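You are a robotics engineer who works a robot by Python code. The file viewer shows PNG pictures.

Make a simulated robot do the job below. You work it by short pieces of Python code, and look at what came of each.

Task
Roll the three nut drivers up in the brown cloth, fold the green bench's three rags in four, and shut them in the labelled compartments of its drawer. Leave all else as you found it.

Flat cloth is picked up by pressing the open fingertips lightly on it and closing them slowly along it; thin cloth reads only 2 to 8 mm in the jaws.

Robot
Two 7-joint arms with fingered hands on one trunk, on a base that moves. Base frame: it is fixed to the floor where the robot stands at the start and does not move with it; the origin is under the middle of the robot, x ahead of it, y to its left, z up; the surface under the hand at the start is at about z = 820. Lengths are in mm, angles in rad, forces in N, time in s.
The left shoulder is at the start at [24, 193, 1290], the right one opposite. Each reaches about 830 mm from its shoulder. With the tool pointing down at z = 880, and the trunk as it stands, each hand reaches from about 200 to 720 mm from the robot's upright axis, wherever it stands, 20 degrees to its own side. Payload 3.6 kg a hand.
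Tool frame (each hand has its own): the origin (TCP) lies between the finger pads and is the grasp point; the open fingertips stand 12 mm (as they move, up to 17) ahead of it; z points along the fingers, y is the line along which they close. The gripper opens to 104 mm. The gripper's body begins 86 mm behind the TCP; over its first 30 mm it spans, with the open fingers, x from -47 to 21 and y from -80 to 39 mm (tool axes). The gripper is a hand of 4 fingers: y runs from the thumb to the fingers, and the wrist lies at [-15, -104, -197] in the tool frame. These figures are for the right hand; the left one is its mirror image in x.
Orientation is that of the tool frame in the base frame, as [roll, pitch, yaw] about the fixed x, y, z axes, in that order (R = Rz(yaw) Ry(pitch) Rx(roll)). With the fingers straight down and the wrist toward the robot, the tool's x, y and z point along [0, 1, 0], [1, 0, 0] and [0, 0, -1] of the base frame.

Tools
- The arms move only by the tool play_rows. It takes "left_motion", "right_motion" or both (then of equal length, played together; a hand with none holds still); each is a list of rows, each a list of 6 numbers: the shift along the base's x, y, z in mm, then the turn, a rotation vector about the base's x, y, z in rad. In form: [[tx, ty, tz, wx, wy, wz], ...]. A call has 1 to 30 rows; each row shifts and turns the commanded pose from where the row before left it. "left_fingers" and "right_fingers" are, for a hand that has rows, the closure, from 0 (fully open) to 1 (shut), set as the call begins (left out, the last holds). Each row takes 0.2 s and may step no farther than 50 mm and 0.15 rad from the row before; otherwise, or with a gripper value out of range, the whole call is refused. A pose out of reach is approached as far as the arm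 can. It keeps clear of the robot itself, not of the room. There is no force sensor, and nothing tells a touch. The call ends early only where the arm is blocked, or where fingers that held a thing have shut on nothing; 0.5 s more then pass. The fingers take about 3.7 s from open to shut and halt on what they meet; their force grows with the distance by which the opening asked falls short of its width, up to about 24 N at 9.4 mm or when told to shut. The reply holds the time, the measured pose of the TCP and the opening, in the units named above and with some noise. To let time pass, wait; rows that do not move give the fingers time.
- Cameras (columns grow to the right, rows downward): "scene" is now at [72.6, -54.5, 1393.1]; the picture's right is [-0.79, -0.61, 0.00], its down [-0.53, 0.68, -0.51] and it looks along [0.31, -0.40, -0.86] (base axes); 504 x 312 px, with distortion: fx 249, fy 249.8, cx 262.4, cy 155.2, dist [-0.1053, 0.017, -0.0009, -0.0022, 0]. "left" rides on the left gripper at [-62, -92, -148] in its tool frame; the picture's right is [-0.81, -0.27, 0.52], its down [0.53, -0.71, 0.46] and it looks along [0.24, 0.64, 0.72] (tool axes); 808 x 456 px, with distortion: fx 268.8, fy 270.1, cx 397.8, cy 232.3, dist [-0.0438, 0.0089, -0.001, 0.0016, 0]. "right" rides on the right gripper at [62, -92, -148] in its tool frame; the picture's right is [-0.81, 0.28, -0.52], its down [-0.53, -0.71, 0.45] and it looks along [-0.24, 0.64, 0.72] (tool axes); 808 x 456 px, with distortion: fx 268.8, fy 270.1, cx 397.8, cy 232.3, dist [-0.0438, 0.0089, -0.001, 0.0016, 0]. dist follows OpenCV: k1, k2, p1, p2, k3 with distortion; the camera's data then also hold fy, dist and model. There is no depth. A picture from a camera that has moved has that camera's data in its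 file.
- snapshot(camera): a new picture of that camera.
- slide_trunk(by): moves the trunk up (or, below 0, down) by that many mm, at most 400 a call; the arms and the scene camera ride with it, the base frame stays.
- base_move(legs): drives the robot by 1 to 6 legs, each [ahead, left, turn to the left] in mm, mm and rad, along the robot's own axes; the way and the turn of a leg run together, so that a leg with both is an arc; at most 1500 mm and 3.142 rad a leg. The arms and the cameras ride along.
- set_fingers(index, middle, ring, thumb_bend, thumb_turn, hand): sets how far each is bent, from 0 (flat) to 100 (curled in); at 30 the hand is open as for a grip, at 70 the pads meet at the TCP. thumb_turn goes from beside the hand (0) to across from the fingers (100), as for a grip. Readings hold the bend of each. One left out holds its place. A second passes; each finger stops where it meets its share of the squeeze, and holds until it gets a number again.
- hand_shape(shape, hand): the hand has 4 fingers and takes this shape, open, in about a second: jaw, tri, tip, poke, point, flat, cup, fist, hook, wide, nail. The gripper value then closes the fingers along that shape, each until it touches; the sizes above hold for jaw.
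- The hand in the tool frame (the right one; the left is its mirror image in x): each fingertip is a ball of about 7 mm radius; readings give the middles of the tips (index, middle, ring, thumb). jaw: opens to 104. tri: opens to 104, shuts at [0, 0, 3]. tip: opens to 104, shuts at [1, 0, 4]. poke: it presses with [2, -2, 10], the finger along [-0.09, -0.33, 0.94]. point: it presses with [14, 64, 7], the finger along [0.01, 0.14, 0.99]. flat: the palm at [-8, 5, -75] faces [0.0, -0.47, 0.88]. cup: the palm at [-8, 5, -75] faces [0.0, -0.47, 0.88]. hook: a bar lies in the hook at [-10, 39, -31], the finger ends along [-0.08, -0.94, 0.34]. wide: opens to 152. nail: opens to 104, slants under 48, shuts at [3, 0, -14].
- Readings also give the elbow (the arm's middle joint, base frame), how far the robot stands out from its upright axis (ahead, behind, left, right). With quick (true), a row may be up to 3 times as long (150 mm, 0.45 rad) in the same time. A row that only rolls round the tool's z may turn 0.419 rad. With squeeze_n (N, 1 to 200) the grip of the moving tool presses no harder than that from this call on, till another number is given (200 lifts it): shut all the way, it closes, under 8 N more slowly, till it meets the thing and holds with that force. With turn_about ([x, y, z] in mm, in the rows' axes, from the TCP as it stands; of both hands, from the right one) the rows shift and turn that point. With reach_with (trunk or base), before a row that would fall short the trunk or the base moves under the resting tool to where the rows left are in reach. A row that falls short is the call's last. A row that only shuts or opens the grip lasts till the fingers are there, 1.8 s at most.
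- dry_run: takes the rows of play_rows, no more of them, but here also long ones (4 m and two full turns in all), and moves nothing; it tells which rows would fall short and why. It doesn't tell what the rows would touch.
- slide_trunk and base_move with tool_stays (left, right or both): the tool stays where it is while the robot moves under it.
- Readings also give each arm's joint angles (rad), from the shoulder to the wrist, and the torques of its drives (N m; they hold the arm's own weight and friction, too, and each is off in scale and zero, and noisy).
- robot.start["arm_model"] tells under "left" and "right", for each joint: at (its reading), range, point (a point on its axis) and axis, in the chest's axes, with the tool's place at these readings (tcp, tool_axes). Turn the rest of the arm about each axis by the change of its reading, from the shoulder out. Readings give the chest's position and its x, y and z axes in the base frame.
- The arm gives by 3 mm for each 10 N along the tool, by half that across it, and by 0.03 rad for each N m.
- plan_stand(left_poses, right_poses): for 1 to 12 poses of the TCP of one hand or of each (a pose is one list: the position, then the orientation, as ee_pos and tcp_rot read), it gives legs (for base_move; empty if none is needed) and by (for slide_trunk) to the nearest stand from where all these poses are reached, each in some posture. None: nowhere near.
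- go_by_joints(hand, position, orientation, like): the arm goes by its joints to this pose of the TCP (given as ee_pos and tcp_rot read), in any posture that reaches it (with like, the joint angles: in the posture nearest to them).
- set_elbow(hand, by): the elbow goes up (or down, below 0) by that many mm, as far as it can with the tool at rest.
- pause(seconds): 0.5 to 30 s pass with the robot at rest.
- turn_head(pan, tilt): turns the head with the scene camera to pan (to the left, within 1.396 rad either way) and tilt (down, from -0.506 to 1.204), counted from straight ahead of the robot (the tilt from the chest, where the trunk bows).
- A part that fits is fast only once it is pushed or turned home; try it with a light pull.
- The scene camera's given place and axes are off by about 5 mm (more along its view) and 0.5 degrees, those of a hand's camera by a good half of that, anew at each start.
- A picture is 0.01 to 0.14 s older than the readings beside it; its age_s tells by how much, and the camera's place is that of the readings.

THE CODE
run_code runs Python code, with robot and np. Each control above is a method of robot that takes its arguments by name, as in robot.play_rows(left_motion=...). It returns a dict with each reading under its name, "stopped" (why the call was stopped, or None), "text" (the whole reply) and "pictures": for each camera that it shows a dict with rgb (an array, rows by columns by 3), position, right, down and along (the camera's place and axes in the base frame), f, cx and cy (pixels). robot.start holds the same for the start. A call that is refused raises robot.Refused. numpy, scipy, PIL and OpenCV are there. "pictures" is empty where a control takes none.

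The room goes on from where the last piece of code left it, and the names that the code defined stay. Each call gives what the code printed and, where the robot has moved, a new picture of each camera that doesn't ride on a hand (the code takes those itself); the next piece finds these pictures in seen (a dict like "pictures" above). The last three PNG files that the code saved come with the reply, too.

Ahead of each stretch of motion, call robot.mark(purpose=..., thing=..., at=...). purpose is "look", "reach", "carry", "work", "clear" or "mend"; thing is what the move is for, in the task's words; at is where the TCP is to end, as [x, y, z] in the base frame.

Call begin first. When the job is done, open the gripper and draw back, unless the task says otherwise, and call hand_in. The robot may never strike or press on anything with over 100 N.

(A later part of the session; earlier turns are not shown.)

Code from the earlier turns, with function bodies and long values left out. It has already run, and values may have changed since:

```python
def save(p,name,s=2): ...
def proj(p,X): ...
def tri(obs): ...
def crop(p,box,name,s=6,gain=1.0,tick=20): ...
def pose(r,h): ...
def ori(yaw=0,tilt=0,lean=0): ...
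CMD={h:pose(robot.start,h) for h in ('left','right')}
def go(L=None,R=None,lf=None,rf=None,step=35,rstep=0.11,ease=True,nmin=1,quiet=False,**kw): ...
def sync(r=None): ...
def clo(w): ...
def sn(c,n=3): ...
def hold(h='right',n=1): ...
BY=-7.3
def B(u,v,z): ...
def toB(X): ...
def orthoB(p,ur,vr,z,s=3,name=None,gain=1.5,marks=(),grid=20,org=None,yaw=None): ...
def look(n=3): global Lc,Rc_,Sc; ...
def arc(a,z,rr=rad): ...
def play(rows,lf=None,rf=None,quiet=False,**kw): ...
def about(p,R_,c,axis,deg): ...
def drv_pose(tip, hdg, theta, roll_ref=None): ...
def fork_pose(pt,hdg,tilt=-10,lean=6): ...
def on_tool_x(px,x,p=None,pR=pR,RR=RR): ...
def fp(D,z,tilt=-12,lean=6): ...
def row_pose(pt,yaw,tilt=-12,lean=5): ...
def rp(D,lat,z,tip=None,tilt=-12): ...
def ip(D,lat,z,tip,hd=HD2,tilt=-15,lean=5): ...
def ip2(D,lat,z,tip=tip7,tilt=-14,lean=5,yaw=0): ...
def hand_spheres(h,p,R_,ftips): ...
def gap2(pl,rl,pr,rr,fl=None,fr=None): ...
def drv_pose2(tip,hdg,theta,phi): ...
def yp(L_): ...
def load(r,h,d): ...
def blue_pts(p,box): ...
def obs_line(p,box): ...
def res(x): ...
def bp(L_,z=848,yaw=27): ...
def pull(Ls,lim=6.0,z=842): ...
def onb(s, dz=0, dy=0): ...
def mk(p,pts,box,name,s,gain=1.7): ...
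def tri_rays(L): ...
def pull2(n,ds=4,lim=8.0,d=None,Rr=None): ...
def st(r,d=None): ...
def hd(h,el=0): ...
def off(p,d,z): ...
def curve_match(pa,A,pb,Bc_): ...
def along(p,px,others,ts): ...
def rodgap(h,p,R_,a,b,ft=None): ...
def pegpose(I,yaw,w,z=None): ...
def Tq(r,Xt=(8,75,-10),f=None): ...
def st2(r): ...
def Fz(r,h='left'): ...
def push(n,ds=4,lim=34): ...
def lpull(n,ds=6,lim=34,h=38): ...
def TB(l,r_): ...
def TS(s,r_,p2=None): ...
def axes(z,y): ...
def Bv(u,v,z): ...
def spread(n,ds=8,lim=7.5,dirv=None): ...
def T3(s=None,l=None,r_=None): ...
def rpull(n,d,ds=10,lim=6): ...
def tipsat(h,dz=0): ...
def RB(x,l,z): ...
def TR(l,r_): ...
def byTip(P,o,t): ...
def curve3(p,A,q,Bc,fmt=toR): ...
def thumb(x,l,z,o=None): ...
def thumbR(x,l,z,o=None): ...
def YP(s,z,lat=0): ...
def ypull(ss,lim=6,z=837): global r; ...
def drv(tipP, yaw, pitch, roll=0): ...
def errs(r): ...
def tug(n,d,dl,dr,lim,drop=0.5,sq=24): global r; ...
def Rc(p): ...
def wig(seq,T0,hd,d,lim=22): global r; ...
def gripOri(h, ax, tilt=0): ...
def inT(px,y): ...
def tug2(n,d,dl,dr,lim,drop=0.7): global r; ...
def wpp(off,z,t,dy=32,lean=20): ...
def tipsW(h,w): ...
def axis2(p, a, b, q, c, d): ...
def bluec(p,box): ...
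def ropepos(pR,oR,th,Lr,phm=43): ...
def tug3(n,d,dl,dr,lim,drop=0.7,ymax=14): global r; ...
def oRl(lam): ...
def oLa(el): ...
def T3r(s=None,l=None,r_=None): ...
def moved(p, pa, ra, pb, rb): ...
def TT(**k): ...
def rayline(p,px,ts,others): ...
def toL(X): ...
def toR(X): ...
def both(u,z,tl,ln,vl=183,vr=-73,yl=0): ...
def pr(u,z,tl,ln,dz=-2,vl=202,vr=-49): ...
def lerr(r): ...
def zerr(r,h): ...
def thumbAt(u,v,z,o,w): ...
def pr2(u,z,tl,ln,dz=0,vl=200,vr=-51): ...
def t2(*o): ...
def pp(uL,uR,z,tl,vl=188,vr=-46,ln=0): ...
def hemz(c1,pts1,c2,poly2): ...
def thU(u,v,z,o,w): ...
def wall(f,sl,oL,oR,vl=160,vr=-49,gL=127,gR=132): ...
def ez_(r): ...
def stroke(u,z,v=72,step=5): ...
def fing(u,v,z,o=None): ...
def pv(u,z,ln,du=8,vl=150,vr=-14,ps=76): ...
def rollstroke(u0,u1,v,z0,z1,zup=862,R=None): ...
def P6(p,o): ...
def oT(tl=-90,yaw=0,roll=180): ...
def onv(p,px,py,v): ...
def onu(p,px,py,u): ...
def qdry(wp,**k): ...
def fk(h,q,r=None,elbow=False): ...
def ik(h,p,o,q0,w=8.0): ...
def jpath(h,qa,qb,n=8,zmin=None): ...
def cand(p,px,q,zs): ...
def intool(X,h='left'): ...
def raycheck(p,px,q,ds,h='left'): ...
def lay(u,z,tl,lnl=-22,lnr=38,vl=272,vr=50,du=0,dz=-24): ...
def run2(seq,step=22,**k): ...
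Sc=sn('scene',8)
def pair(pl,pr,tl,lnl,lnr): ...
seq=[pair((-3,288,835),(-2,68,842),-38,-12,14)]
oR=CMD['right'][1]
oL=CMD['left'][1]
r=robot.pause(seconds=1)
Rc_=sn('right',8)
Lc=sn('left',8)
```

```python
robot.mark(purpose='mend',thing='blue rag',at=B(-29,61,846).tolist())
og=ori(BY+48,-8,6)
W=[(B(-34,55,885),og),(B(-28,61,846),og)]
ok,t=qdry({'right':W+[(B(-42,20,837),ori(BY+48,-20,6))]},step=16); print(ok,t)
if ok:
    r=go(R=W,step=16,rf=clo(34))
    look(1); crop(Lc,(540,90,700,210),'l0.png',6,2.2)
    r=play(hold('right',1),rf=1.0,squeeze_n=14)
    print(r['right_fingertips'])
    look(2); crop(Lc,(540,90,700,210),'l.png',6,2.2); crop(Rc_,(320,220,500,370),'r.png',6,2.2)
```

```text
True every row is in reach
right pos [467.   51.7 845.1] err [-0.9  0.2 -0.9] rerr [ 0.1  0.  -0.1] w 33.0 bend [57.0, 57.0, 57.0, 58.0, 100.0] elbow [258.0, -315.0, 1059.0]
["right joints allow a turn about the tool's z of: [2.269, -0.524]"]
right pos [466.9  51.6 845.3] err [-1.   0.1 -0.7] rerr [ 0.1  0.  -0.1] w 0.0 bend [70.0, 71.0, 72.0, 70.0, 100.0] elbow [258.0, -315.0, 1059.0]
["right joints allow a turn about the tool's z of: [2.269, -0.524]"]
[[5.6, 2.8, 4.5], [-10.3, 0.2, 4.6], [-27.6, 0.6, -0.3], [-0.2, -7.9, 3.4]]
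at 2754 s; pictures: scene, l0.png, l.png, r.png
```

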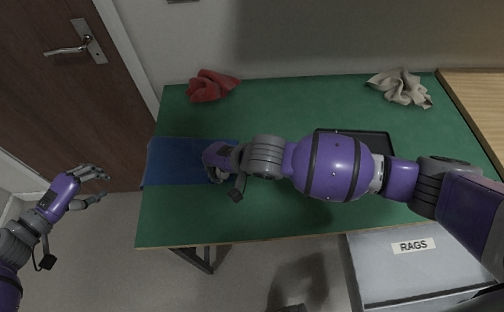

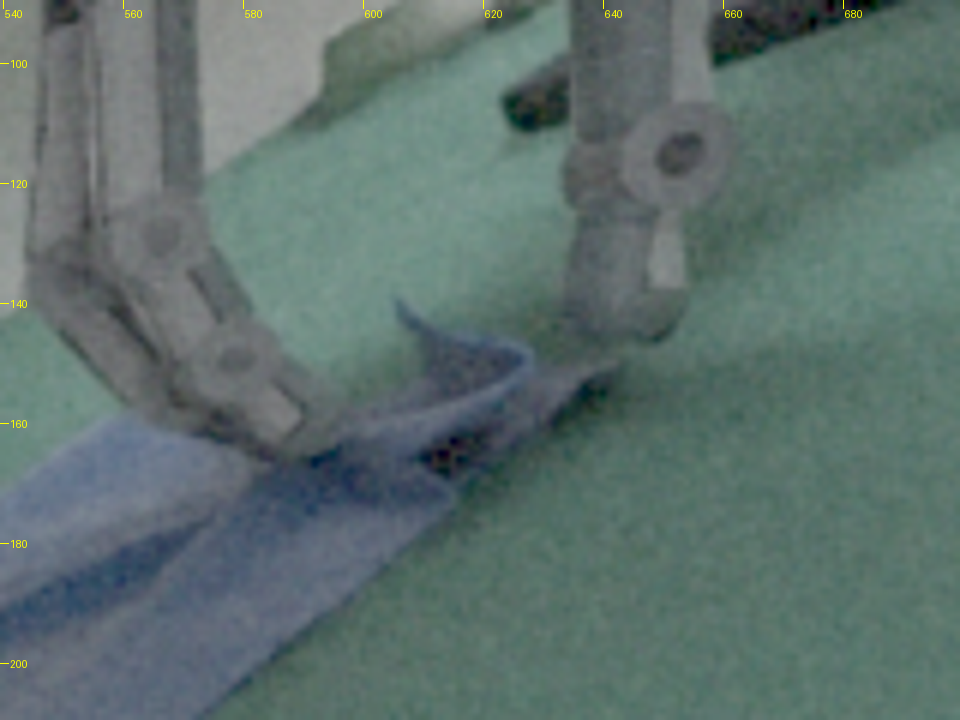

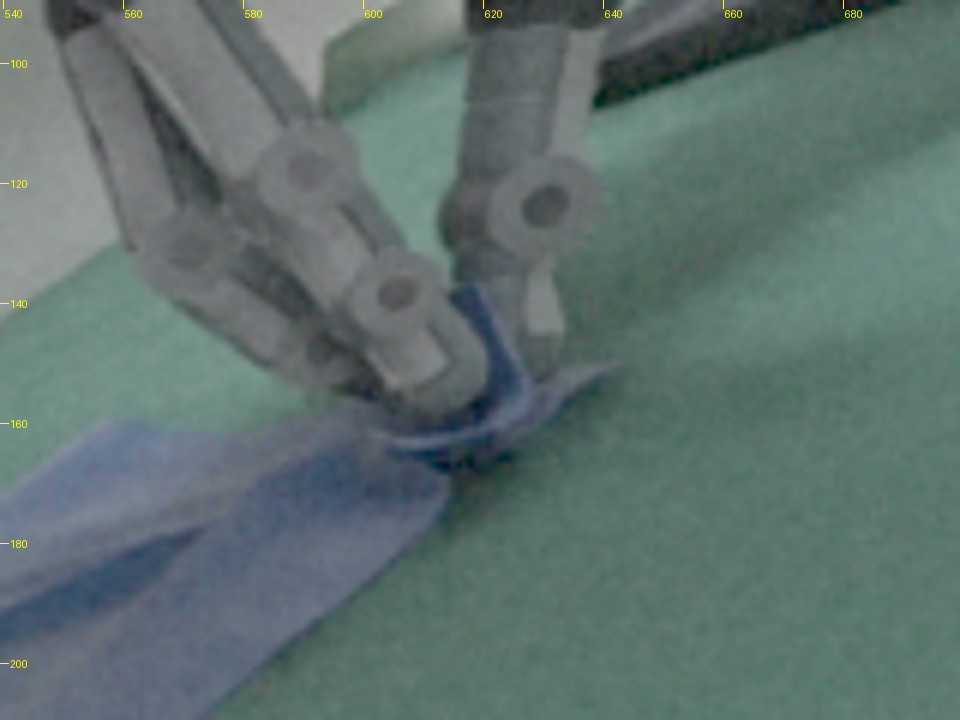

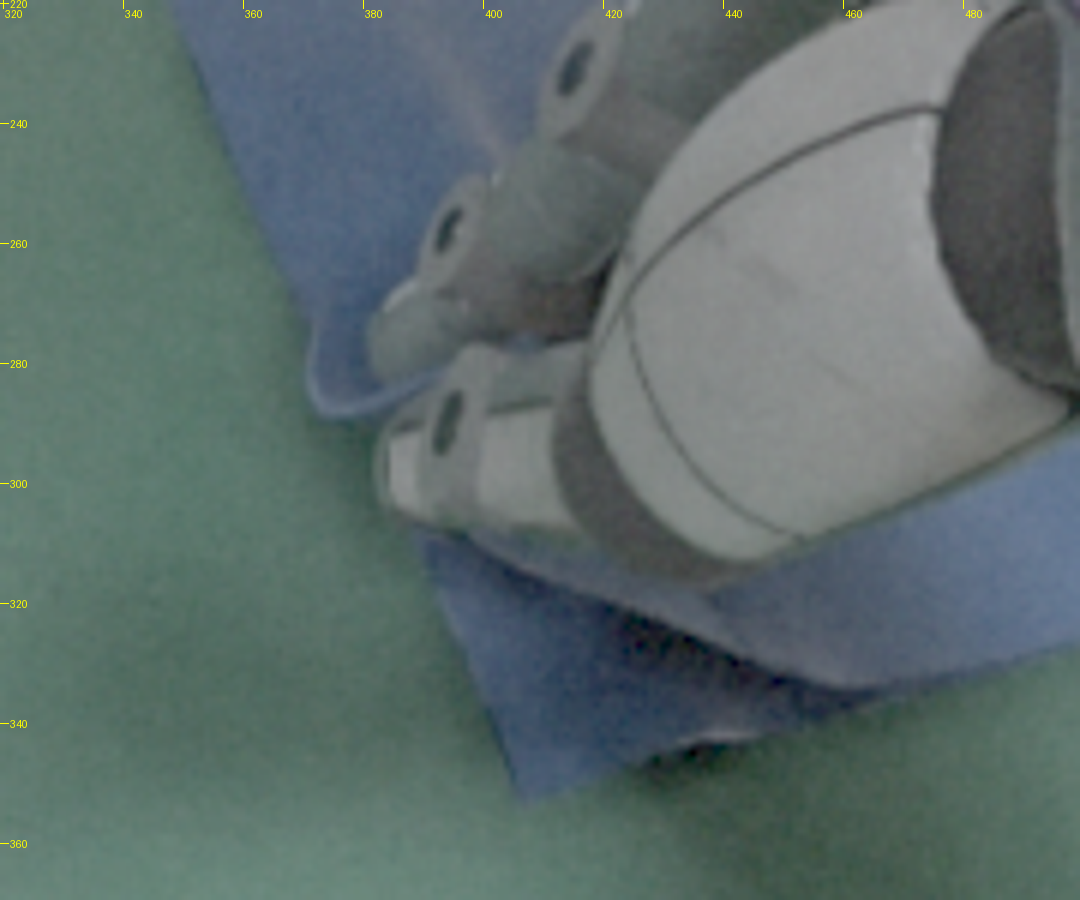

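```python
o2=ori(BY+52,-28,6)
r=go(R=[(B(-33,27,839),o2)],step=6,rstep=0.06)
look(1); crop(Lc,(540,90,700,210),'l0.png',6,2.2)
r=go(R=[(B(-36,22,843),o2)],rf=clo(18),nmin=4)
W=[(B(-55,-5,856),o2),(B(-50,-70,905),ori(BY+65,-25,6))]
r=go(R=W,step=14,rf=clo(30))
look(3); orthoB(Sc,(-80,180),(-40,340),826,3,'o.png'); crop(Lc,(400,110,700,340),'l.png',4,2.2)
```

```text
right pos [458.   17.7 838.6] err [-0.6 -0.7 -0.4] rerr [-0.2  0.1  0.1] w 0.0 bend [70.0, 71.0, 72.0, 70.0, 100.0] elbow [189.0, -360.0, 1045.0]
["right joints allow a turn about the tool's z of: [0.873, -4.887]"]
right pos [454.6  13.4 842.3] err [-0.4 -0.4 -0.7] rerr [-0.3  0.1 -0. ] w 18.5 bend [62.0, 63.0, 63.0, 63.0, 100.0] elbow [186.0, -365.0, 1047.0]
["right joints allow a turn about the tool's z of: [1.047, -4.887]"]
right pos [429.1 -76.4 904.5] err [-0.3 -0.7 -0.5] rerr [ 0.2 -0.2 -0.2] w 30.2 bend [58.0, 59.0, 59.0, 58.0, 100.0] elbow [228.0, -451.0, 1188.0]
["right joints allow a turn about the tool's z of: [2.269, -4.712]"]
at 2760 s; pictures: scene, l0.png, o.png, l.png
```

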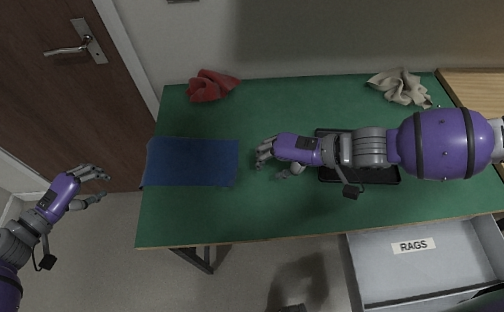

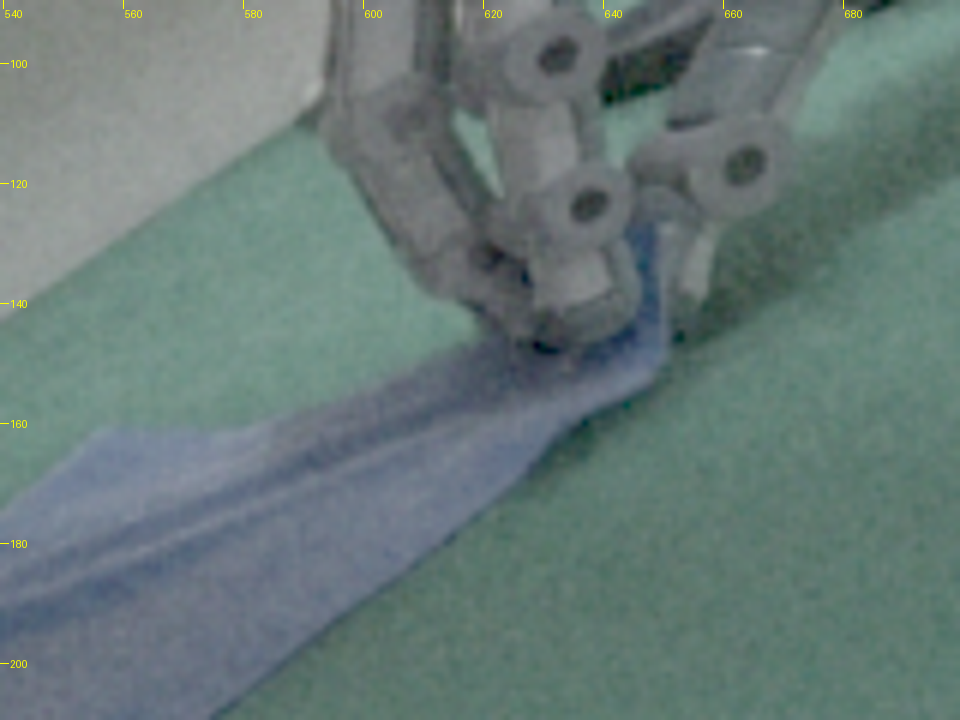

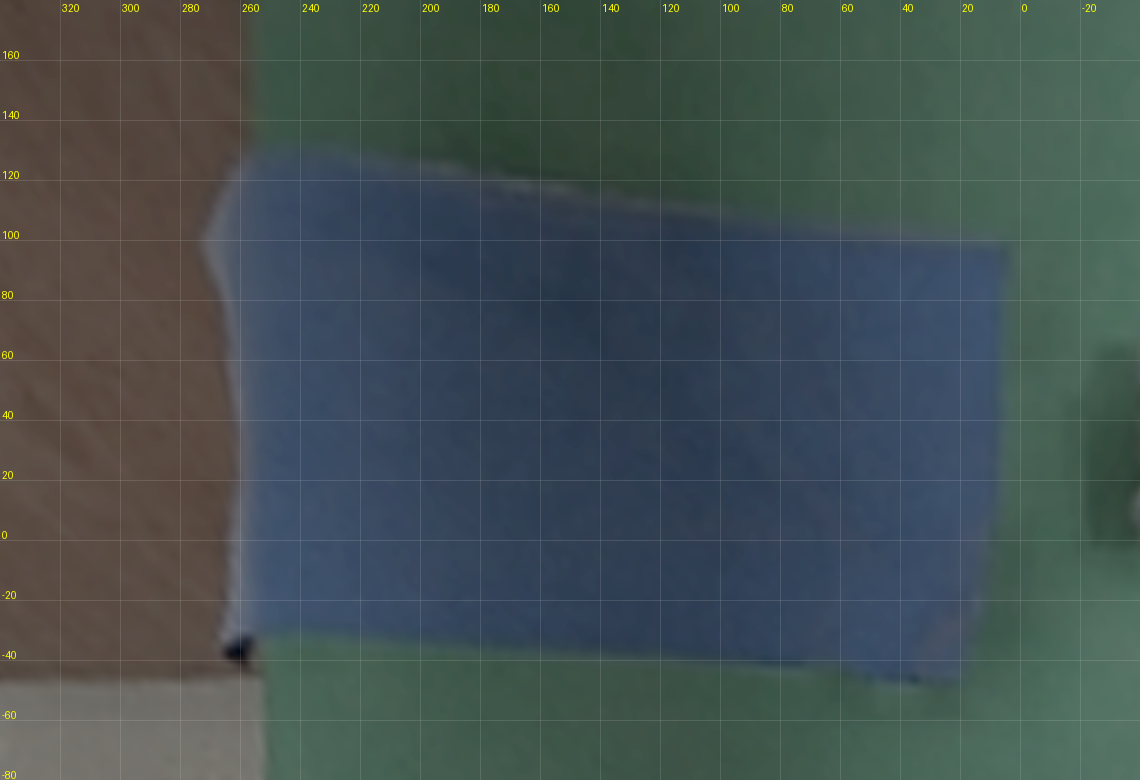

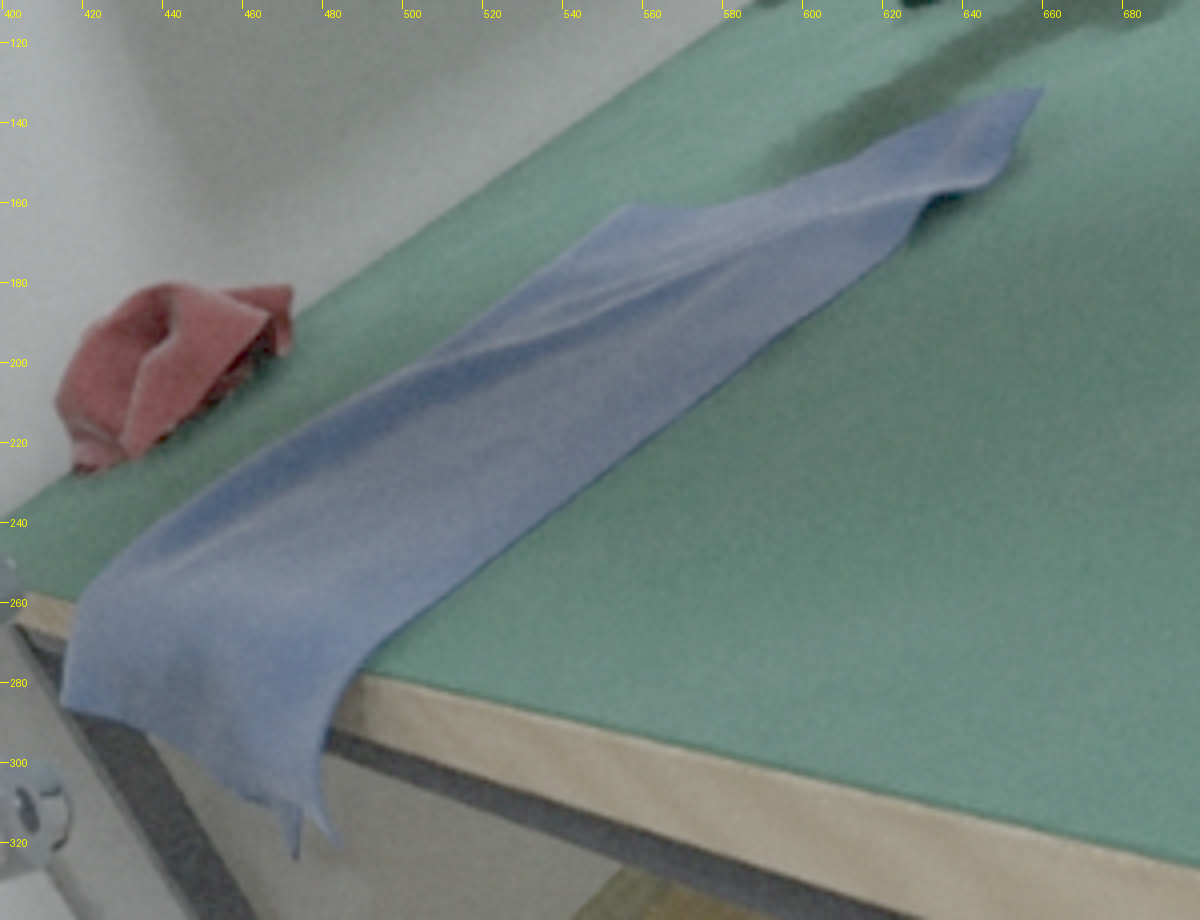

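```python
a=proj(Sc,B(100,273,826)); b=proj(Sc,B(-38,267,826))
print('crease corner',t2((Sc,tuple(a)),(Lc,(415,286))),'near corner',t2((Sc,tuple(b)),(Lc,(483,320))))
for v in (275,285): print(v,[onv(Lc,*p,v).round() for p in ((415,286),(445,297),(473,324),(483,320))])
print('edge',[onv(Lc,*p,256).round() for p in ((520,283),(520,297),(500,297),(500,304))])
for ps,tl,ln in ((-90,-50,45),(-90,-45,30),(-90,-45,0),(-60,-45,0)):
    ps_=[P6(B(50,272,790),ori(BY+ps,tl,ln)),P6(B(50,275,830),ori(BY+ps,tl,ln)),P6(B(45,150,960),ori(BY+ps,-10,ln)),P6(B(35,25,845),ori(BY+ps,20,ln))]
    print(ps,tl,ln,robot.plan_stand(left_poses=ps_)['text'][:200])
```

```text
crease corner (array([120., 288., 799.]), array([0.2, 0.2])) near corner (array([-23., 283., 792.]), array([2.7, 2.7]))
275 [array([183., 275., 775.]), array([ 64., 275., 786.]), array([ 25., 275., 760.]), array([ -7., 275., 778.])]
285 [array([134., 285., 794.]), array([ 29., 285., 803.]), array([ -5., 285., 781.]), array([-34., 285., 796.])]
edge [array([-63., 256., 820.]), array([-54., 256., 804.]), array([-24., 256., 796.]), array([-17., 256., 786.])]
-90 -50 45 legs: []
by: -300.0
-90 -45 30 legs: []
by: -300.0
-90 -45 0 legs: [[75.0, 0.0, 0.0]]
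by: -300.0
-60 -45 0 legs: []
by: -300.0
at 2760 s; pictures: scene
```

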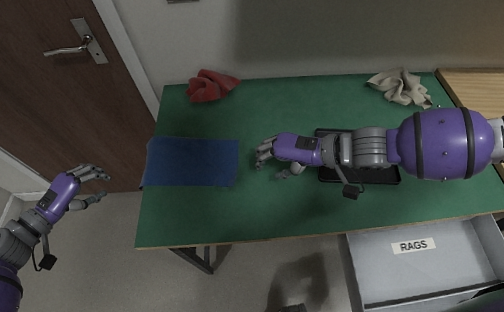

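```python
robot.mark(purpose='reach',thing='blue rag',at=B(50,275,800).tolist())
r=robot.slide_trunk(by=-140,tool_stays='both'); LAST=r
print(r['text'][:1400]); sync(r)
for ps,tl,ln in ((-90,-50,45),(-90,-45,30),(-75,-45,20),(-60,-45,0)):
    o=ori(BY+ps,tl,ln)
    print(ps,tl,ln,qdry({'left':[(B(45,330,800),o),(B(50,272,795),o),(B(50,275,830),o),(B(45,150,960),ori(BY+ps,-10,ln)),(B(35,25,845),ori(BY-90,15,ln))]}))
```

```text
clock: 2762.5
left_ee_pos: [482.2, 325.2, 874.6]
left_tcp_rot: [2.435, 0.066, 0.956]
left_gripper_width: 26.6
left_shape: jaw
left_bend: [60.0, 60.0, 60.0, 60.0, 100.0]
left_fingertips: [[-5.9, 19.9, 3.8], [10.5, 19.0, 3.7], [27.1, 20.4, -0.2], [-0.1, -21.2, 2.8]]
left_joint angles: [-0.264, 1.025, 0.511, 1.979, -0.654, 0.518, 1.705]
left_joint torques: [1.87, 6.34, 6.98, 2.92, 0.88, 0.11, -0.14]
left_elbow: [41.0, 467.0, 1014.0]
right_ee_pos: [429.3, -76.2, 905.3]
right_tcp_rot: [2.705, -0.092, 2.617]
right_gripper_width: 30.2
right_shape: jaw
right_bend: [58.0, 59.0, 59.0, 58.0, 100.0]
right_fingertips: [[6.2, 22.4, 3.8], [-11.3, 22.0, 3.8], [-28.4, 22.5, -0.3], [-0.3, -23.0, 2.6]]
right_joint angles: [2.135, 1.311, -2.044, 2.45, 0.848, -0.22, 0.517]
right_joint torques: [6.34, -0.13, 4.36, 1.71, -0.11, 1.15, -0.01]
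right_elbow: [236.0, -488.0, 1127.0]
trunk travel left (down, up): [-369.0, 167.0]
robot x, y, heading: [55.7, -4.3, -0.001]
stands out: [470.0, 270.0, 550.0, 550.0]
chest position: [112.8, -0.0, 1147.3]
chest axes: [[0.8627, -0.0001, -0.5057], [0.0001, 1.0, 0.0], [0.5057, -0.0001, 0.8627]]
head pan, tilt: [-0.201, 1.0]
-90 -50 45 (True, 'every row is in reach')
-90 -45 30 (True, 'every row is in reach')
-75 -45 20 (True, 'every row is in reach')
-60 -45 0 (True, 'every row is in reach')
at 2763 s; pictures: scene
```

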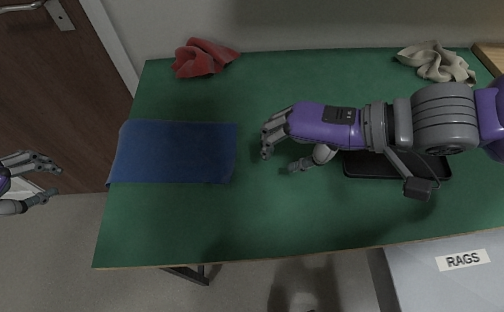

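```python
oS=ori(BY-90,-55,28)
def thumbP(u,v,z,o,w): return B(u,v,z)-o.apply([0,-(w/2+7.5),3])
W=[(thumbP(20,345,800,oS,60),oS),(thumbP(44,312,772,oS,60),oS)]
W2=[(thumbP(44,270,776,oS,60),oS),(thumbP(44,269,816,oS,60),oS)]
ok,t=qdry({'left':W+W2}); print(ok,t)
if ok:
    r=go(L=W,lf=clo(60),step=25)
    look(3); crop(Lc,(300,120,700,420),'l.png',3,2.2); save(Sc,'s.png',3)
    print([toB(x).round() for x in tipsat('left')])
```

```text
True every row is in reach
left pos [566.7 273.  802.5] err [-0.6  0.7 -1.7] rerr [ 0.3  0.1 -0.3] w 58.8 bend [47.0, 47.0, 47.0, 48.0, 100.0] elbow [269.0, 382.0, 930.0]
["left joints allow a turn about the tool's z of: [6.283, -5.061]"]
[array([ 40., 266., 830.]), array([ 54., 273., 836.]), array([ 66., 281., 843.]), array([ 44., 312., 772.])]
at 2765 s; pictures: scene, l.png, s.png
```

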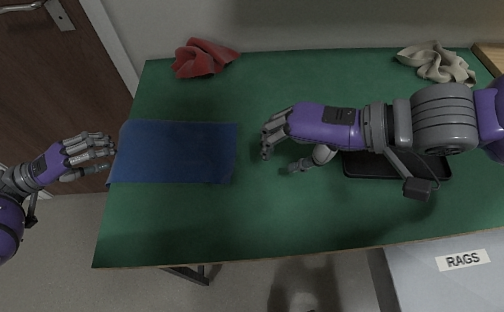

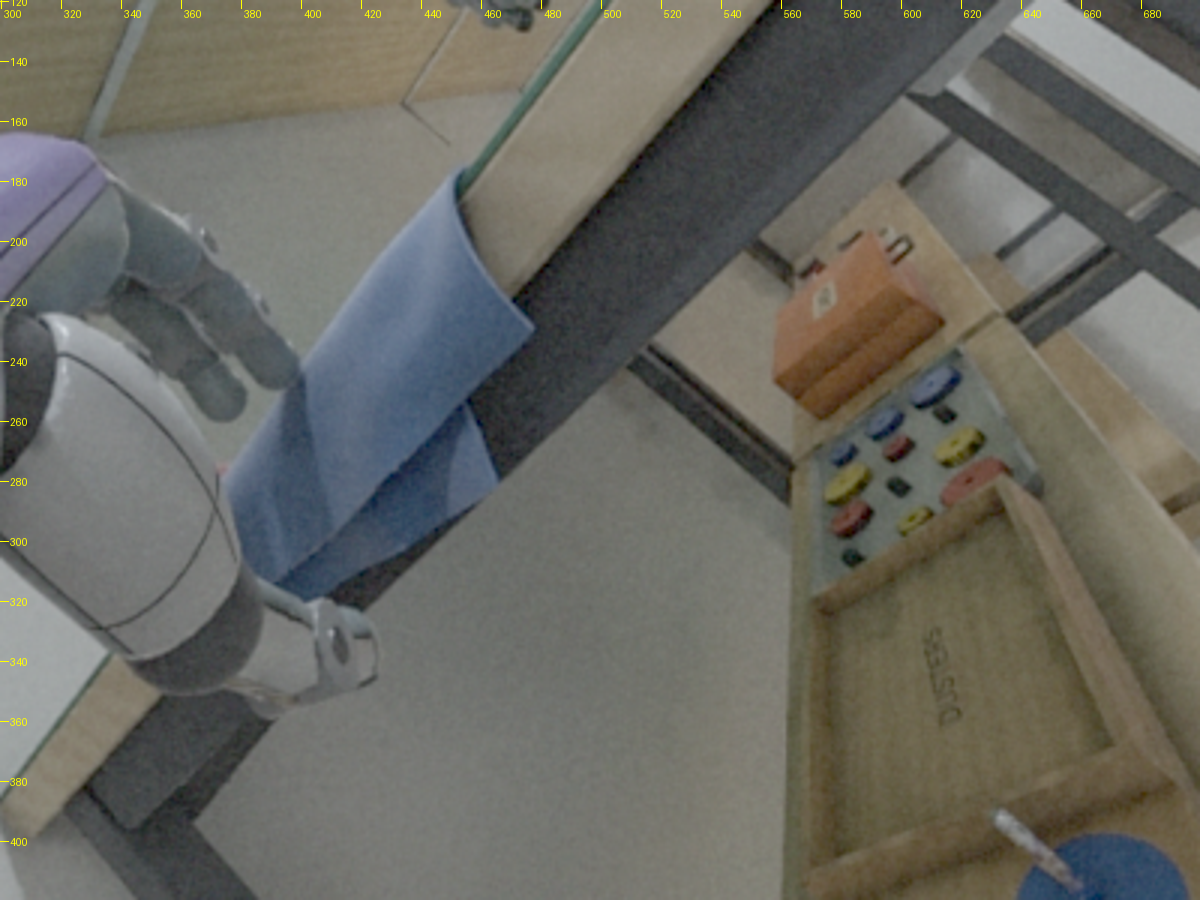

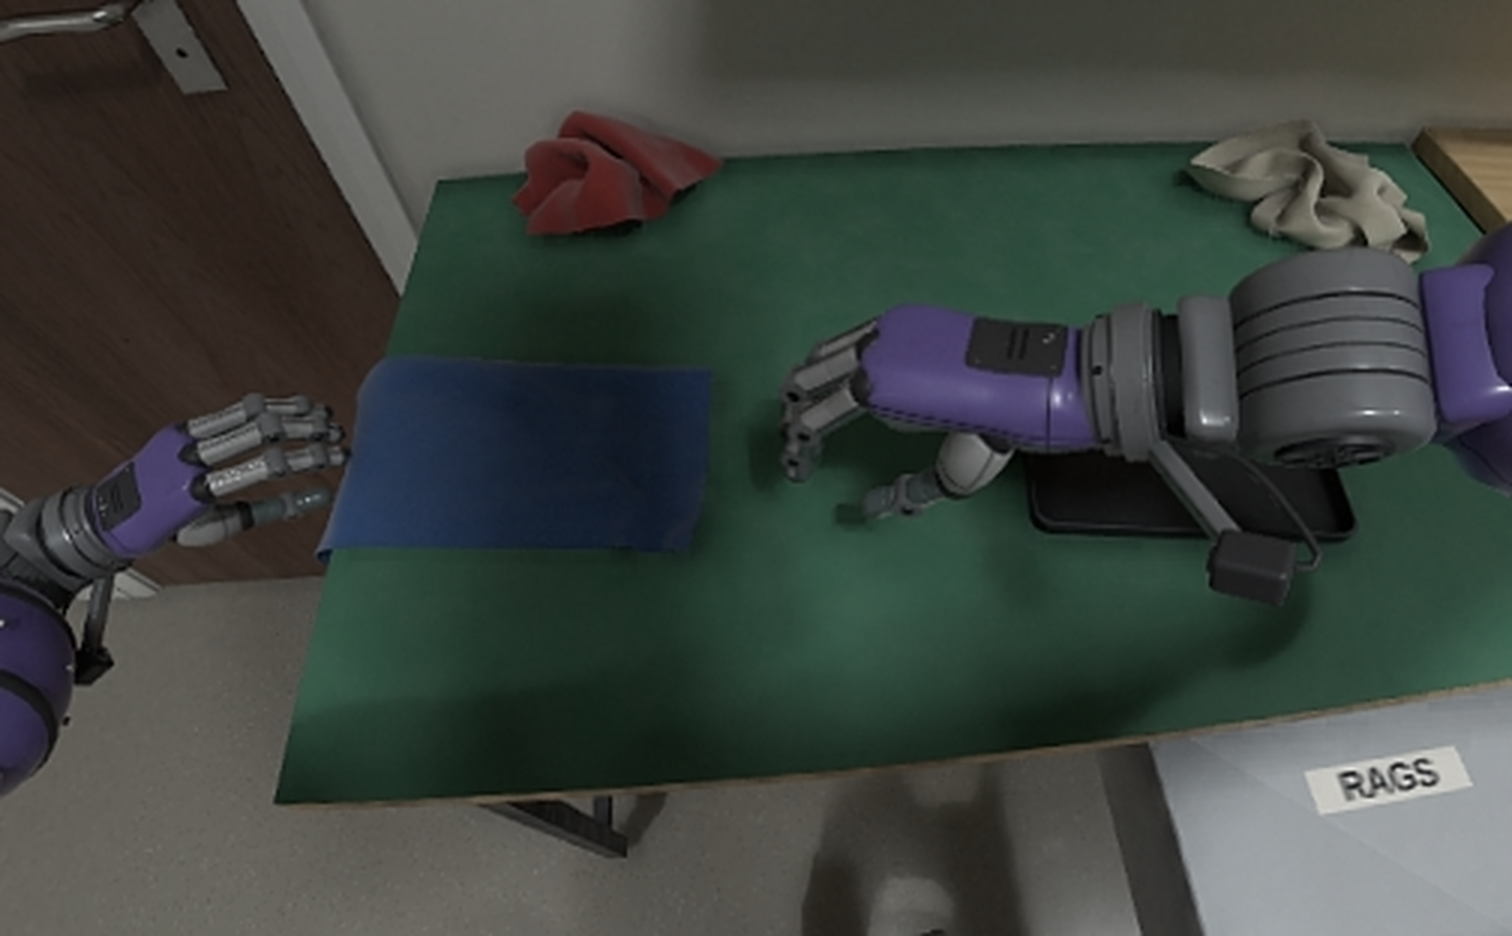

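```python
for nm,p in (('low corner',(466,280)),('top corner',(478,228)),('low mid',(432,303)),('low mid2',(410,316)),('top mid',(420,290))):
    print(nm,[onv(Lc,*p,v).round() for v in (265,272,279,286)])
print('frame',[onv(Lc,*p,v).round() for p in ((520,240),(470,222)) for v in (230,245,256)])
```

```text
low corner [array([ 17., 265., 769.]), array([ 13., 272., 769.]), array([  8., 279., 770.]), array([  4., 286., 770.])]
top corner [array([-18., 265., 787.]), array([-21., 272., 787.]), array([-24., 279., 786.]), array([-27., 286., 786.])]
low mid [array([ 53., 265., 774.]), array([ 47., 272., 774.]), array([ 42., 279., 774.]), array([ 36., 286., 775.])]
low mid2 [array([ 80., 265., 779.]), array([ 73., 272., 779.]), array([ 66., 279., 779.]), array([ 59., 286., 779.])]
top mid [array([ 53., 265., 787.]), array([ 47., 272., 787.]), array([ 41., 279., 787.]), array([ 35., 286., 787.])]
frame [array([-18., 230., 759.]), array([-23., 245., 761.]), array([-27., 256., 763.]), array([ -3., 230., 795.]), array([ -9., 245., 794.]), array([-14., 256., 793.])]
at 2765 s; pictures: none, as the robot has not moved
```

```python
oS=ori(BY-90,-74,42); w=66
W=[(thumbP(40,300,759,oS,w),oS),(thumbP(48,258,759,oS,w),oS)]
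W2=[(thumbP(48,264,772,oS,w),oS),(thumbP(48,271,786,oS,w),oS),(thumbP(48,271,800,oS,w),oS),(thumbP(48,268,815,oS,w),oS)]
ok,t=qdry({'left':W+W2},step=15); print(ok,t)
if ok:
    r=go(L=W,lf=clo(w),step=14)
    Lc=sn('left',2); crop(Lc,(300,150,560,400),'l0.png',4,2.2)
    if np.linalg.norm(pose(r,'left')[0]-CMD['left'][0])<3.2:
        r=go(L=W2,step=7)
        look(3); crop(Lc,(300,150,560,400),'l.png',4,2.2); crop(Sc,(30,100,180,210),'s.png',8,1.8)
```

```text
True every row is in reach
left pos [564.7 228.5 797.5] err [-0.5 -0.  -1. ] rerr [ 0.5  0.2 -0.1] w 64.4 bend [45.0, 45.0, 45.0, 45.0, 100.0] elbow [226.0, 342.0, 879.0]
["left joints allow a turn about the tool's z of: [6.283, -5.236]"]
left pos [565.7 238.7 853. ] err [-0.7  0.3 -1.5] rerr [ 0.5  0.2 -0.1] w 64.4 bend [45.0, 45.0, 45.0, 45.0, 100.0] elbow [201.0, 362.0, 882.0]
["left joints allow a turn about the tool's z of: [6.283, -5.061]"]
at 2770 s; pictures: scene, l0.png, l.png, s.png
```

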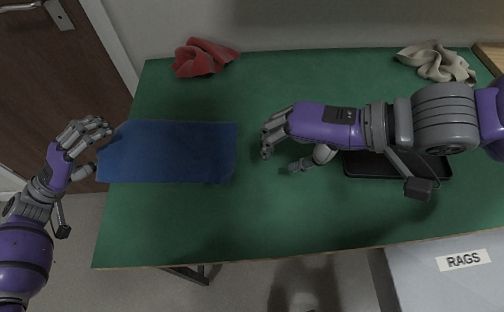

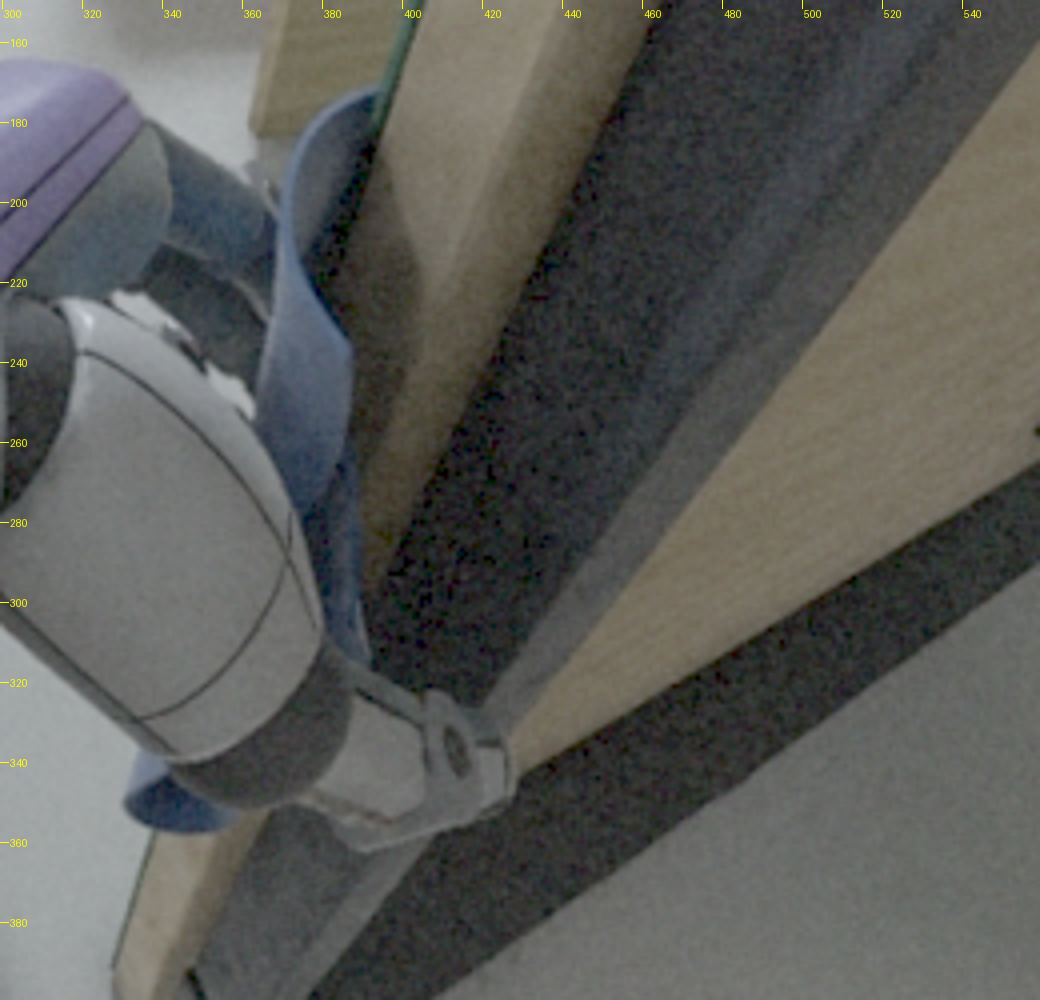

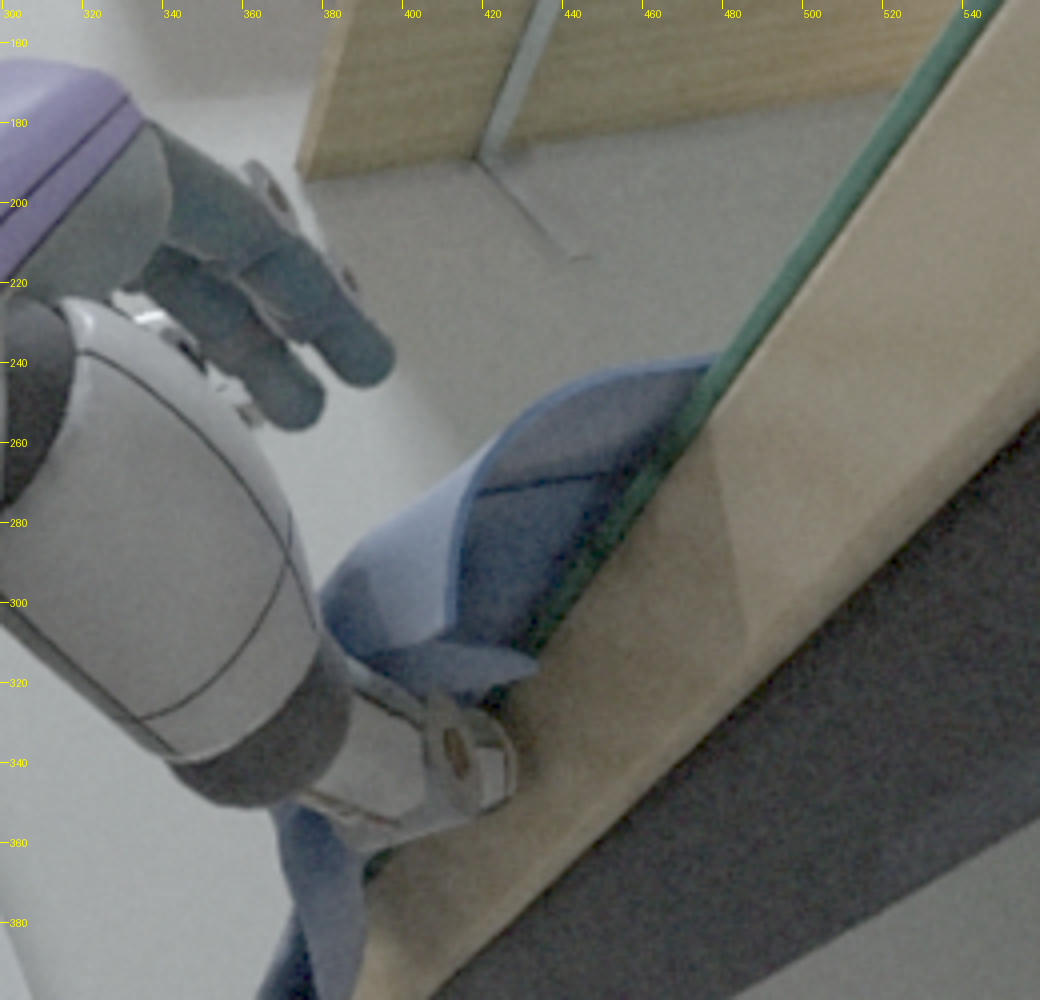

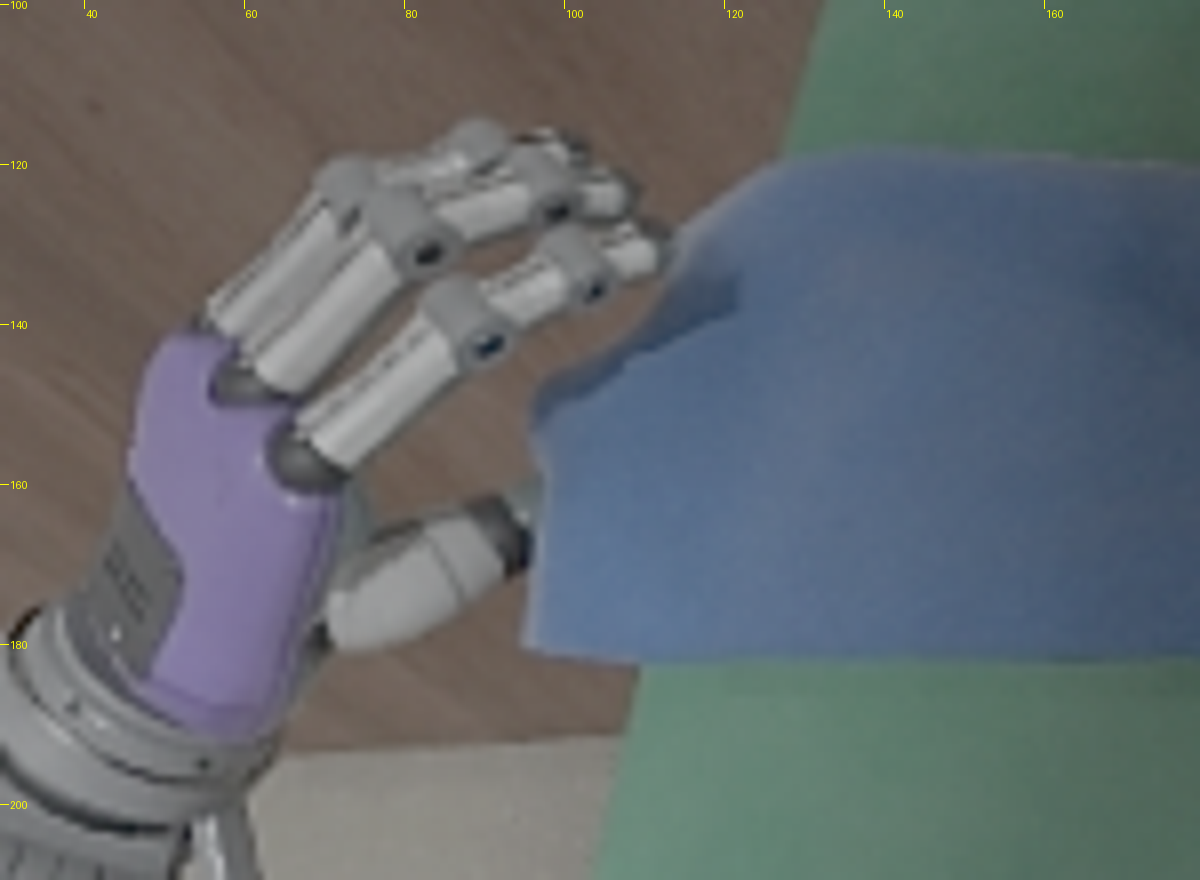

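```python
r=go(L=[(thumbP(54,280,822,oS,w),oS)],step=4)
look(3); crop(Lc,(300,150,560,400),'l.png',4,2.2); crop(Sc,(30,100,180,210),'s.png',8,1.8); crop(Rc_,(150,100,450,300),'r.png',4,2)
print(np.round(proj(Sc,B(54,280,829))))
```

```text
left pos [573.3 250.4 860.2] err [-0.6  0.8 -1.3] rerr [ 0.4  0.2 -0.1] w 64.4 bend [45.0, 45.0, 45.0, 45.0, 100.0] elbow [210.0, 366.0, 887.0]
["left joints allow a turn about the tool's z of: [6.283, -5.061]"]
[107. 146.]
at 2771 s; pictures: scene, l.png, s.png, r.png
```

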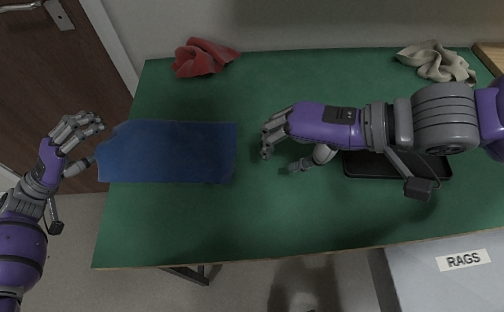

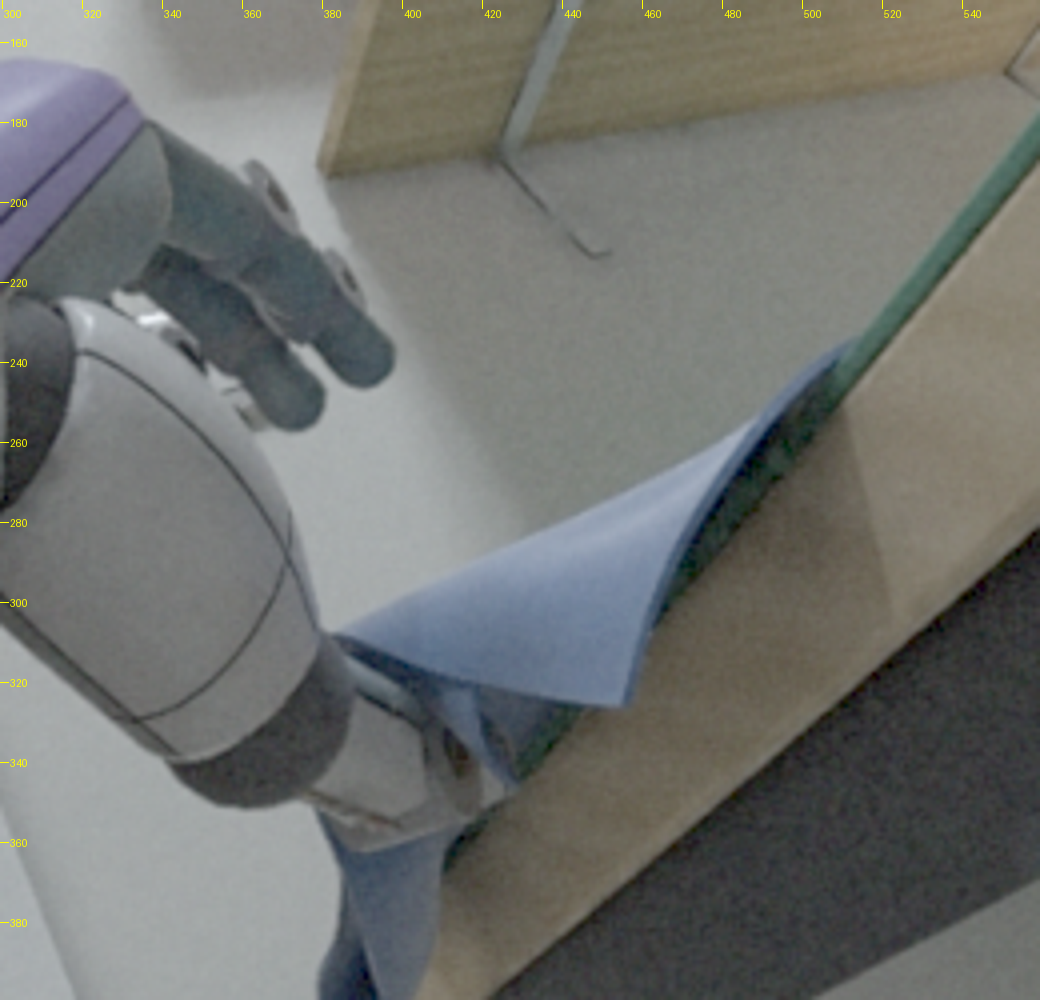

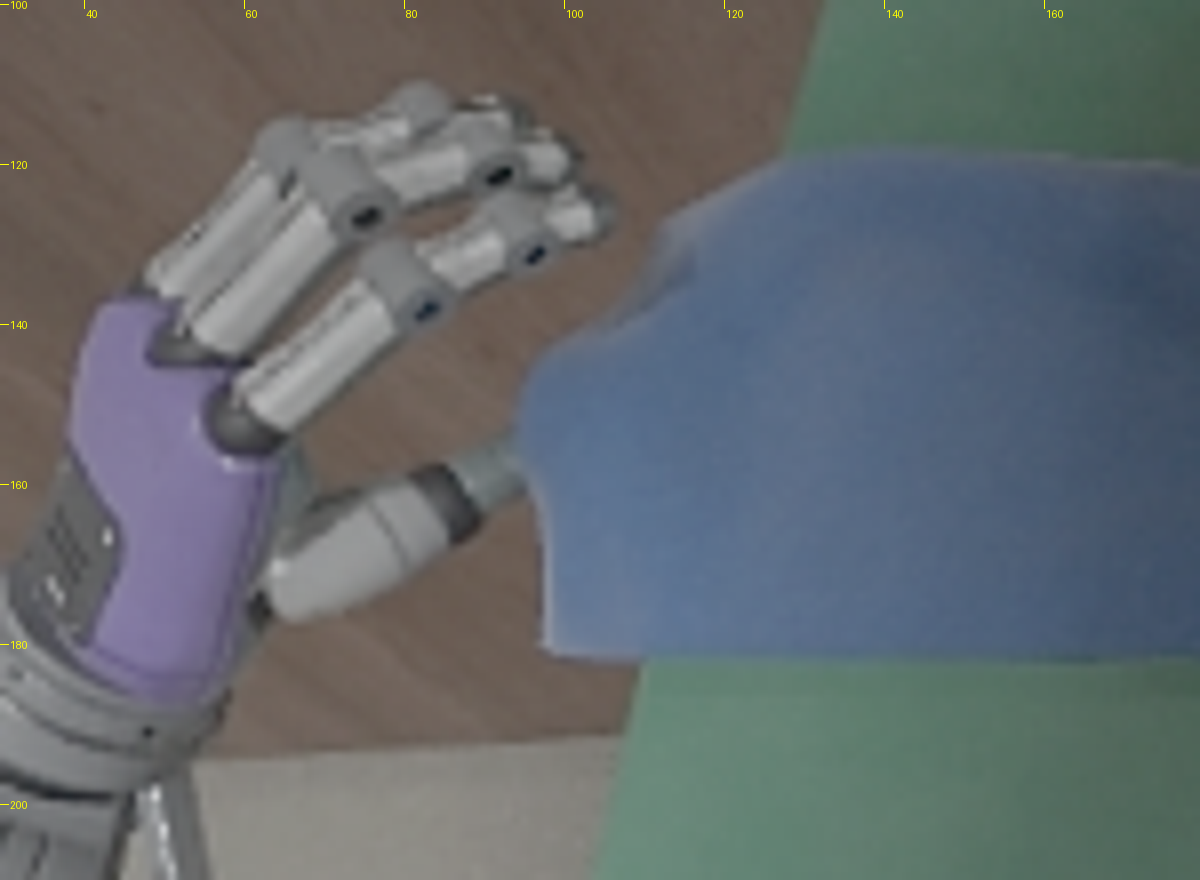

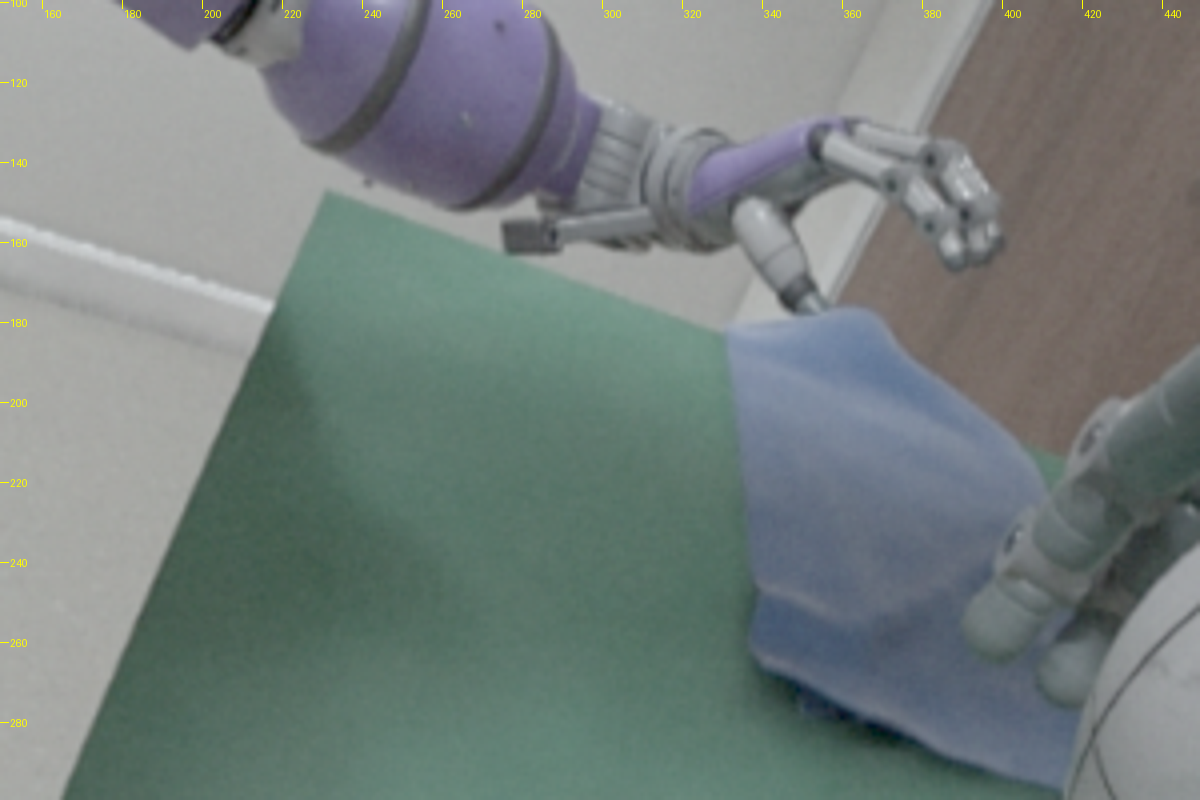

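```python
r=go(L=[(thumbP(54,277,825,oS,0),oS)],lf=1.0,nmin=13,ease=False,squeeze_n=20)
r=play(hold('left',2))
print(r['left_fingertips'])
look(3); crop(Lc,(300,150,560,400),'l.png',4,2.2); crop(Sc,(30,100,180,210),'s.png',8,1.8)
orthoB(Sc,(-80,180),(-40,340),824,3,'o.png')
```

```text
left pos [575.  256.4 831.4] err [ 0.3  0.8 -1.4] rerr [ 0.4  0.2 -0.2] w 0.0 bend [69.0, 71.0, 72.0, 70.0, 100.0] elbow [228.0, 358.0, 888.0]
["left joints allow a turn about the tool's z of: [6.283, -5.061]"]
left pos [575.2 256.4 831.6] err [ 0.5  0.8 -1.2] rerr [ 0.4  0.1 -0.1] w 0.0 bend [70.0, 72.0, 72.0, 70.0, 100.0] elbow [228.0, 358.0, 888.0]
["left joints allow a turn about the tool's z of: [6.283, -5.061]"]
[[-5.2, 3.3, 4.2], [11.6, -1.3, 4.4], [27.6, 0.1, -0.1], [-0.9, -10.0, 3.8]]
at 2775 s; pictures: scene, l.png, s.png, o.png
```

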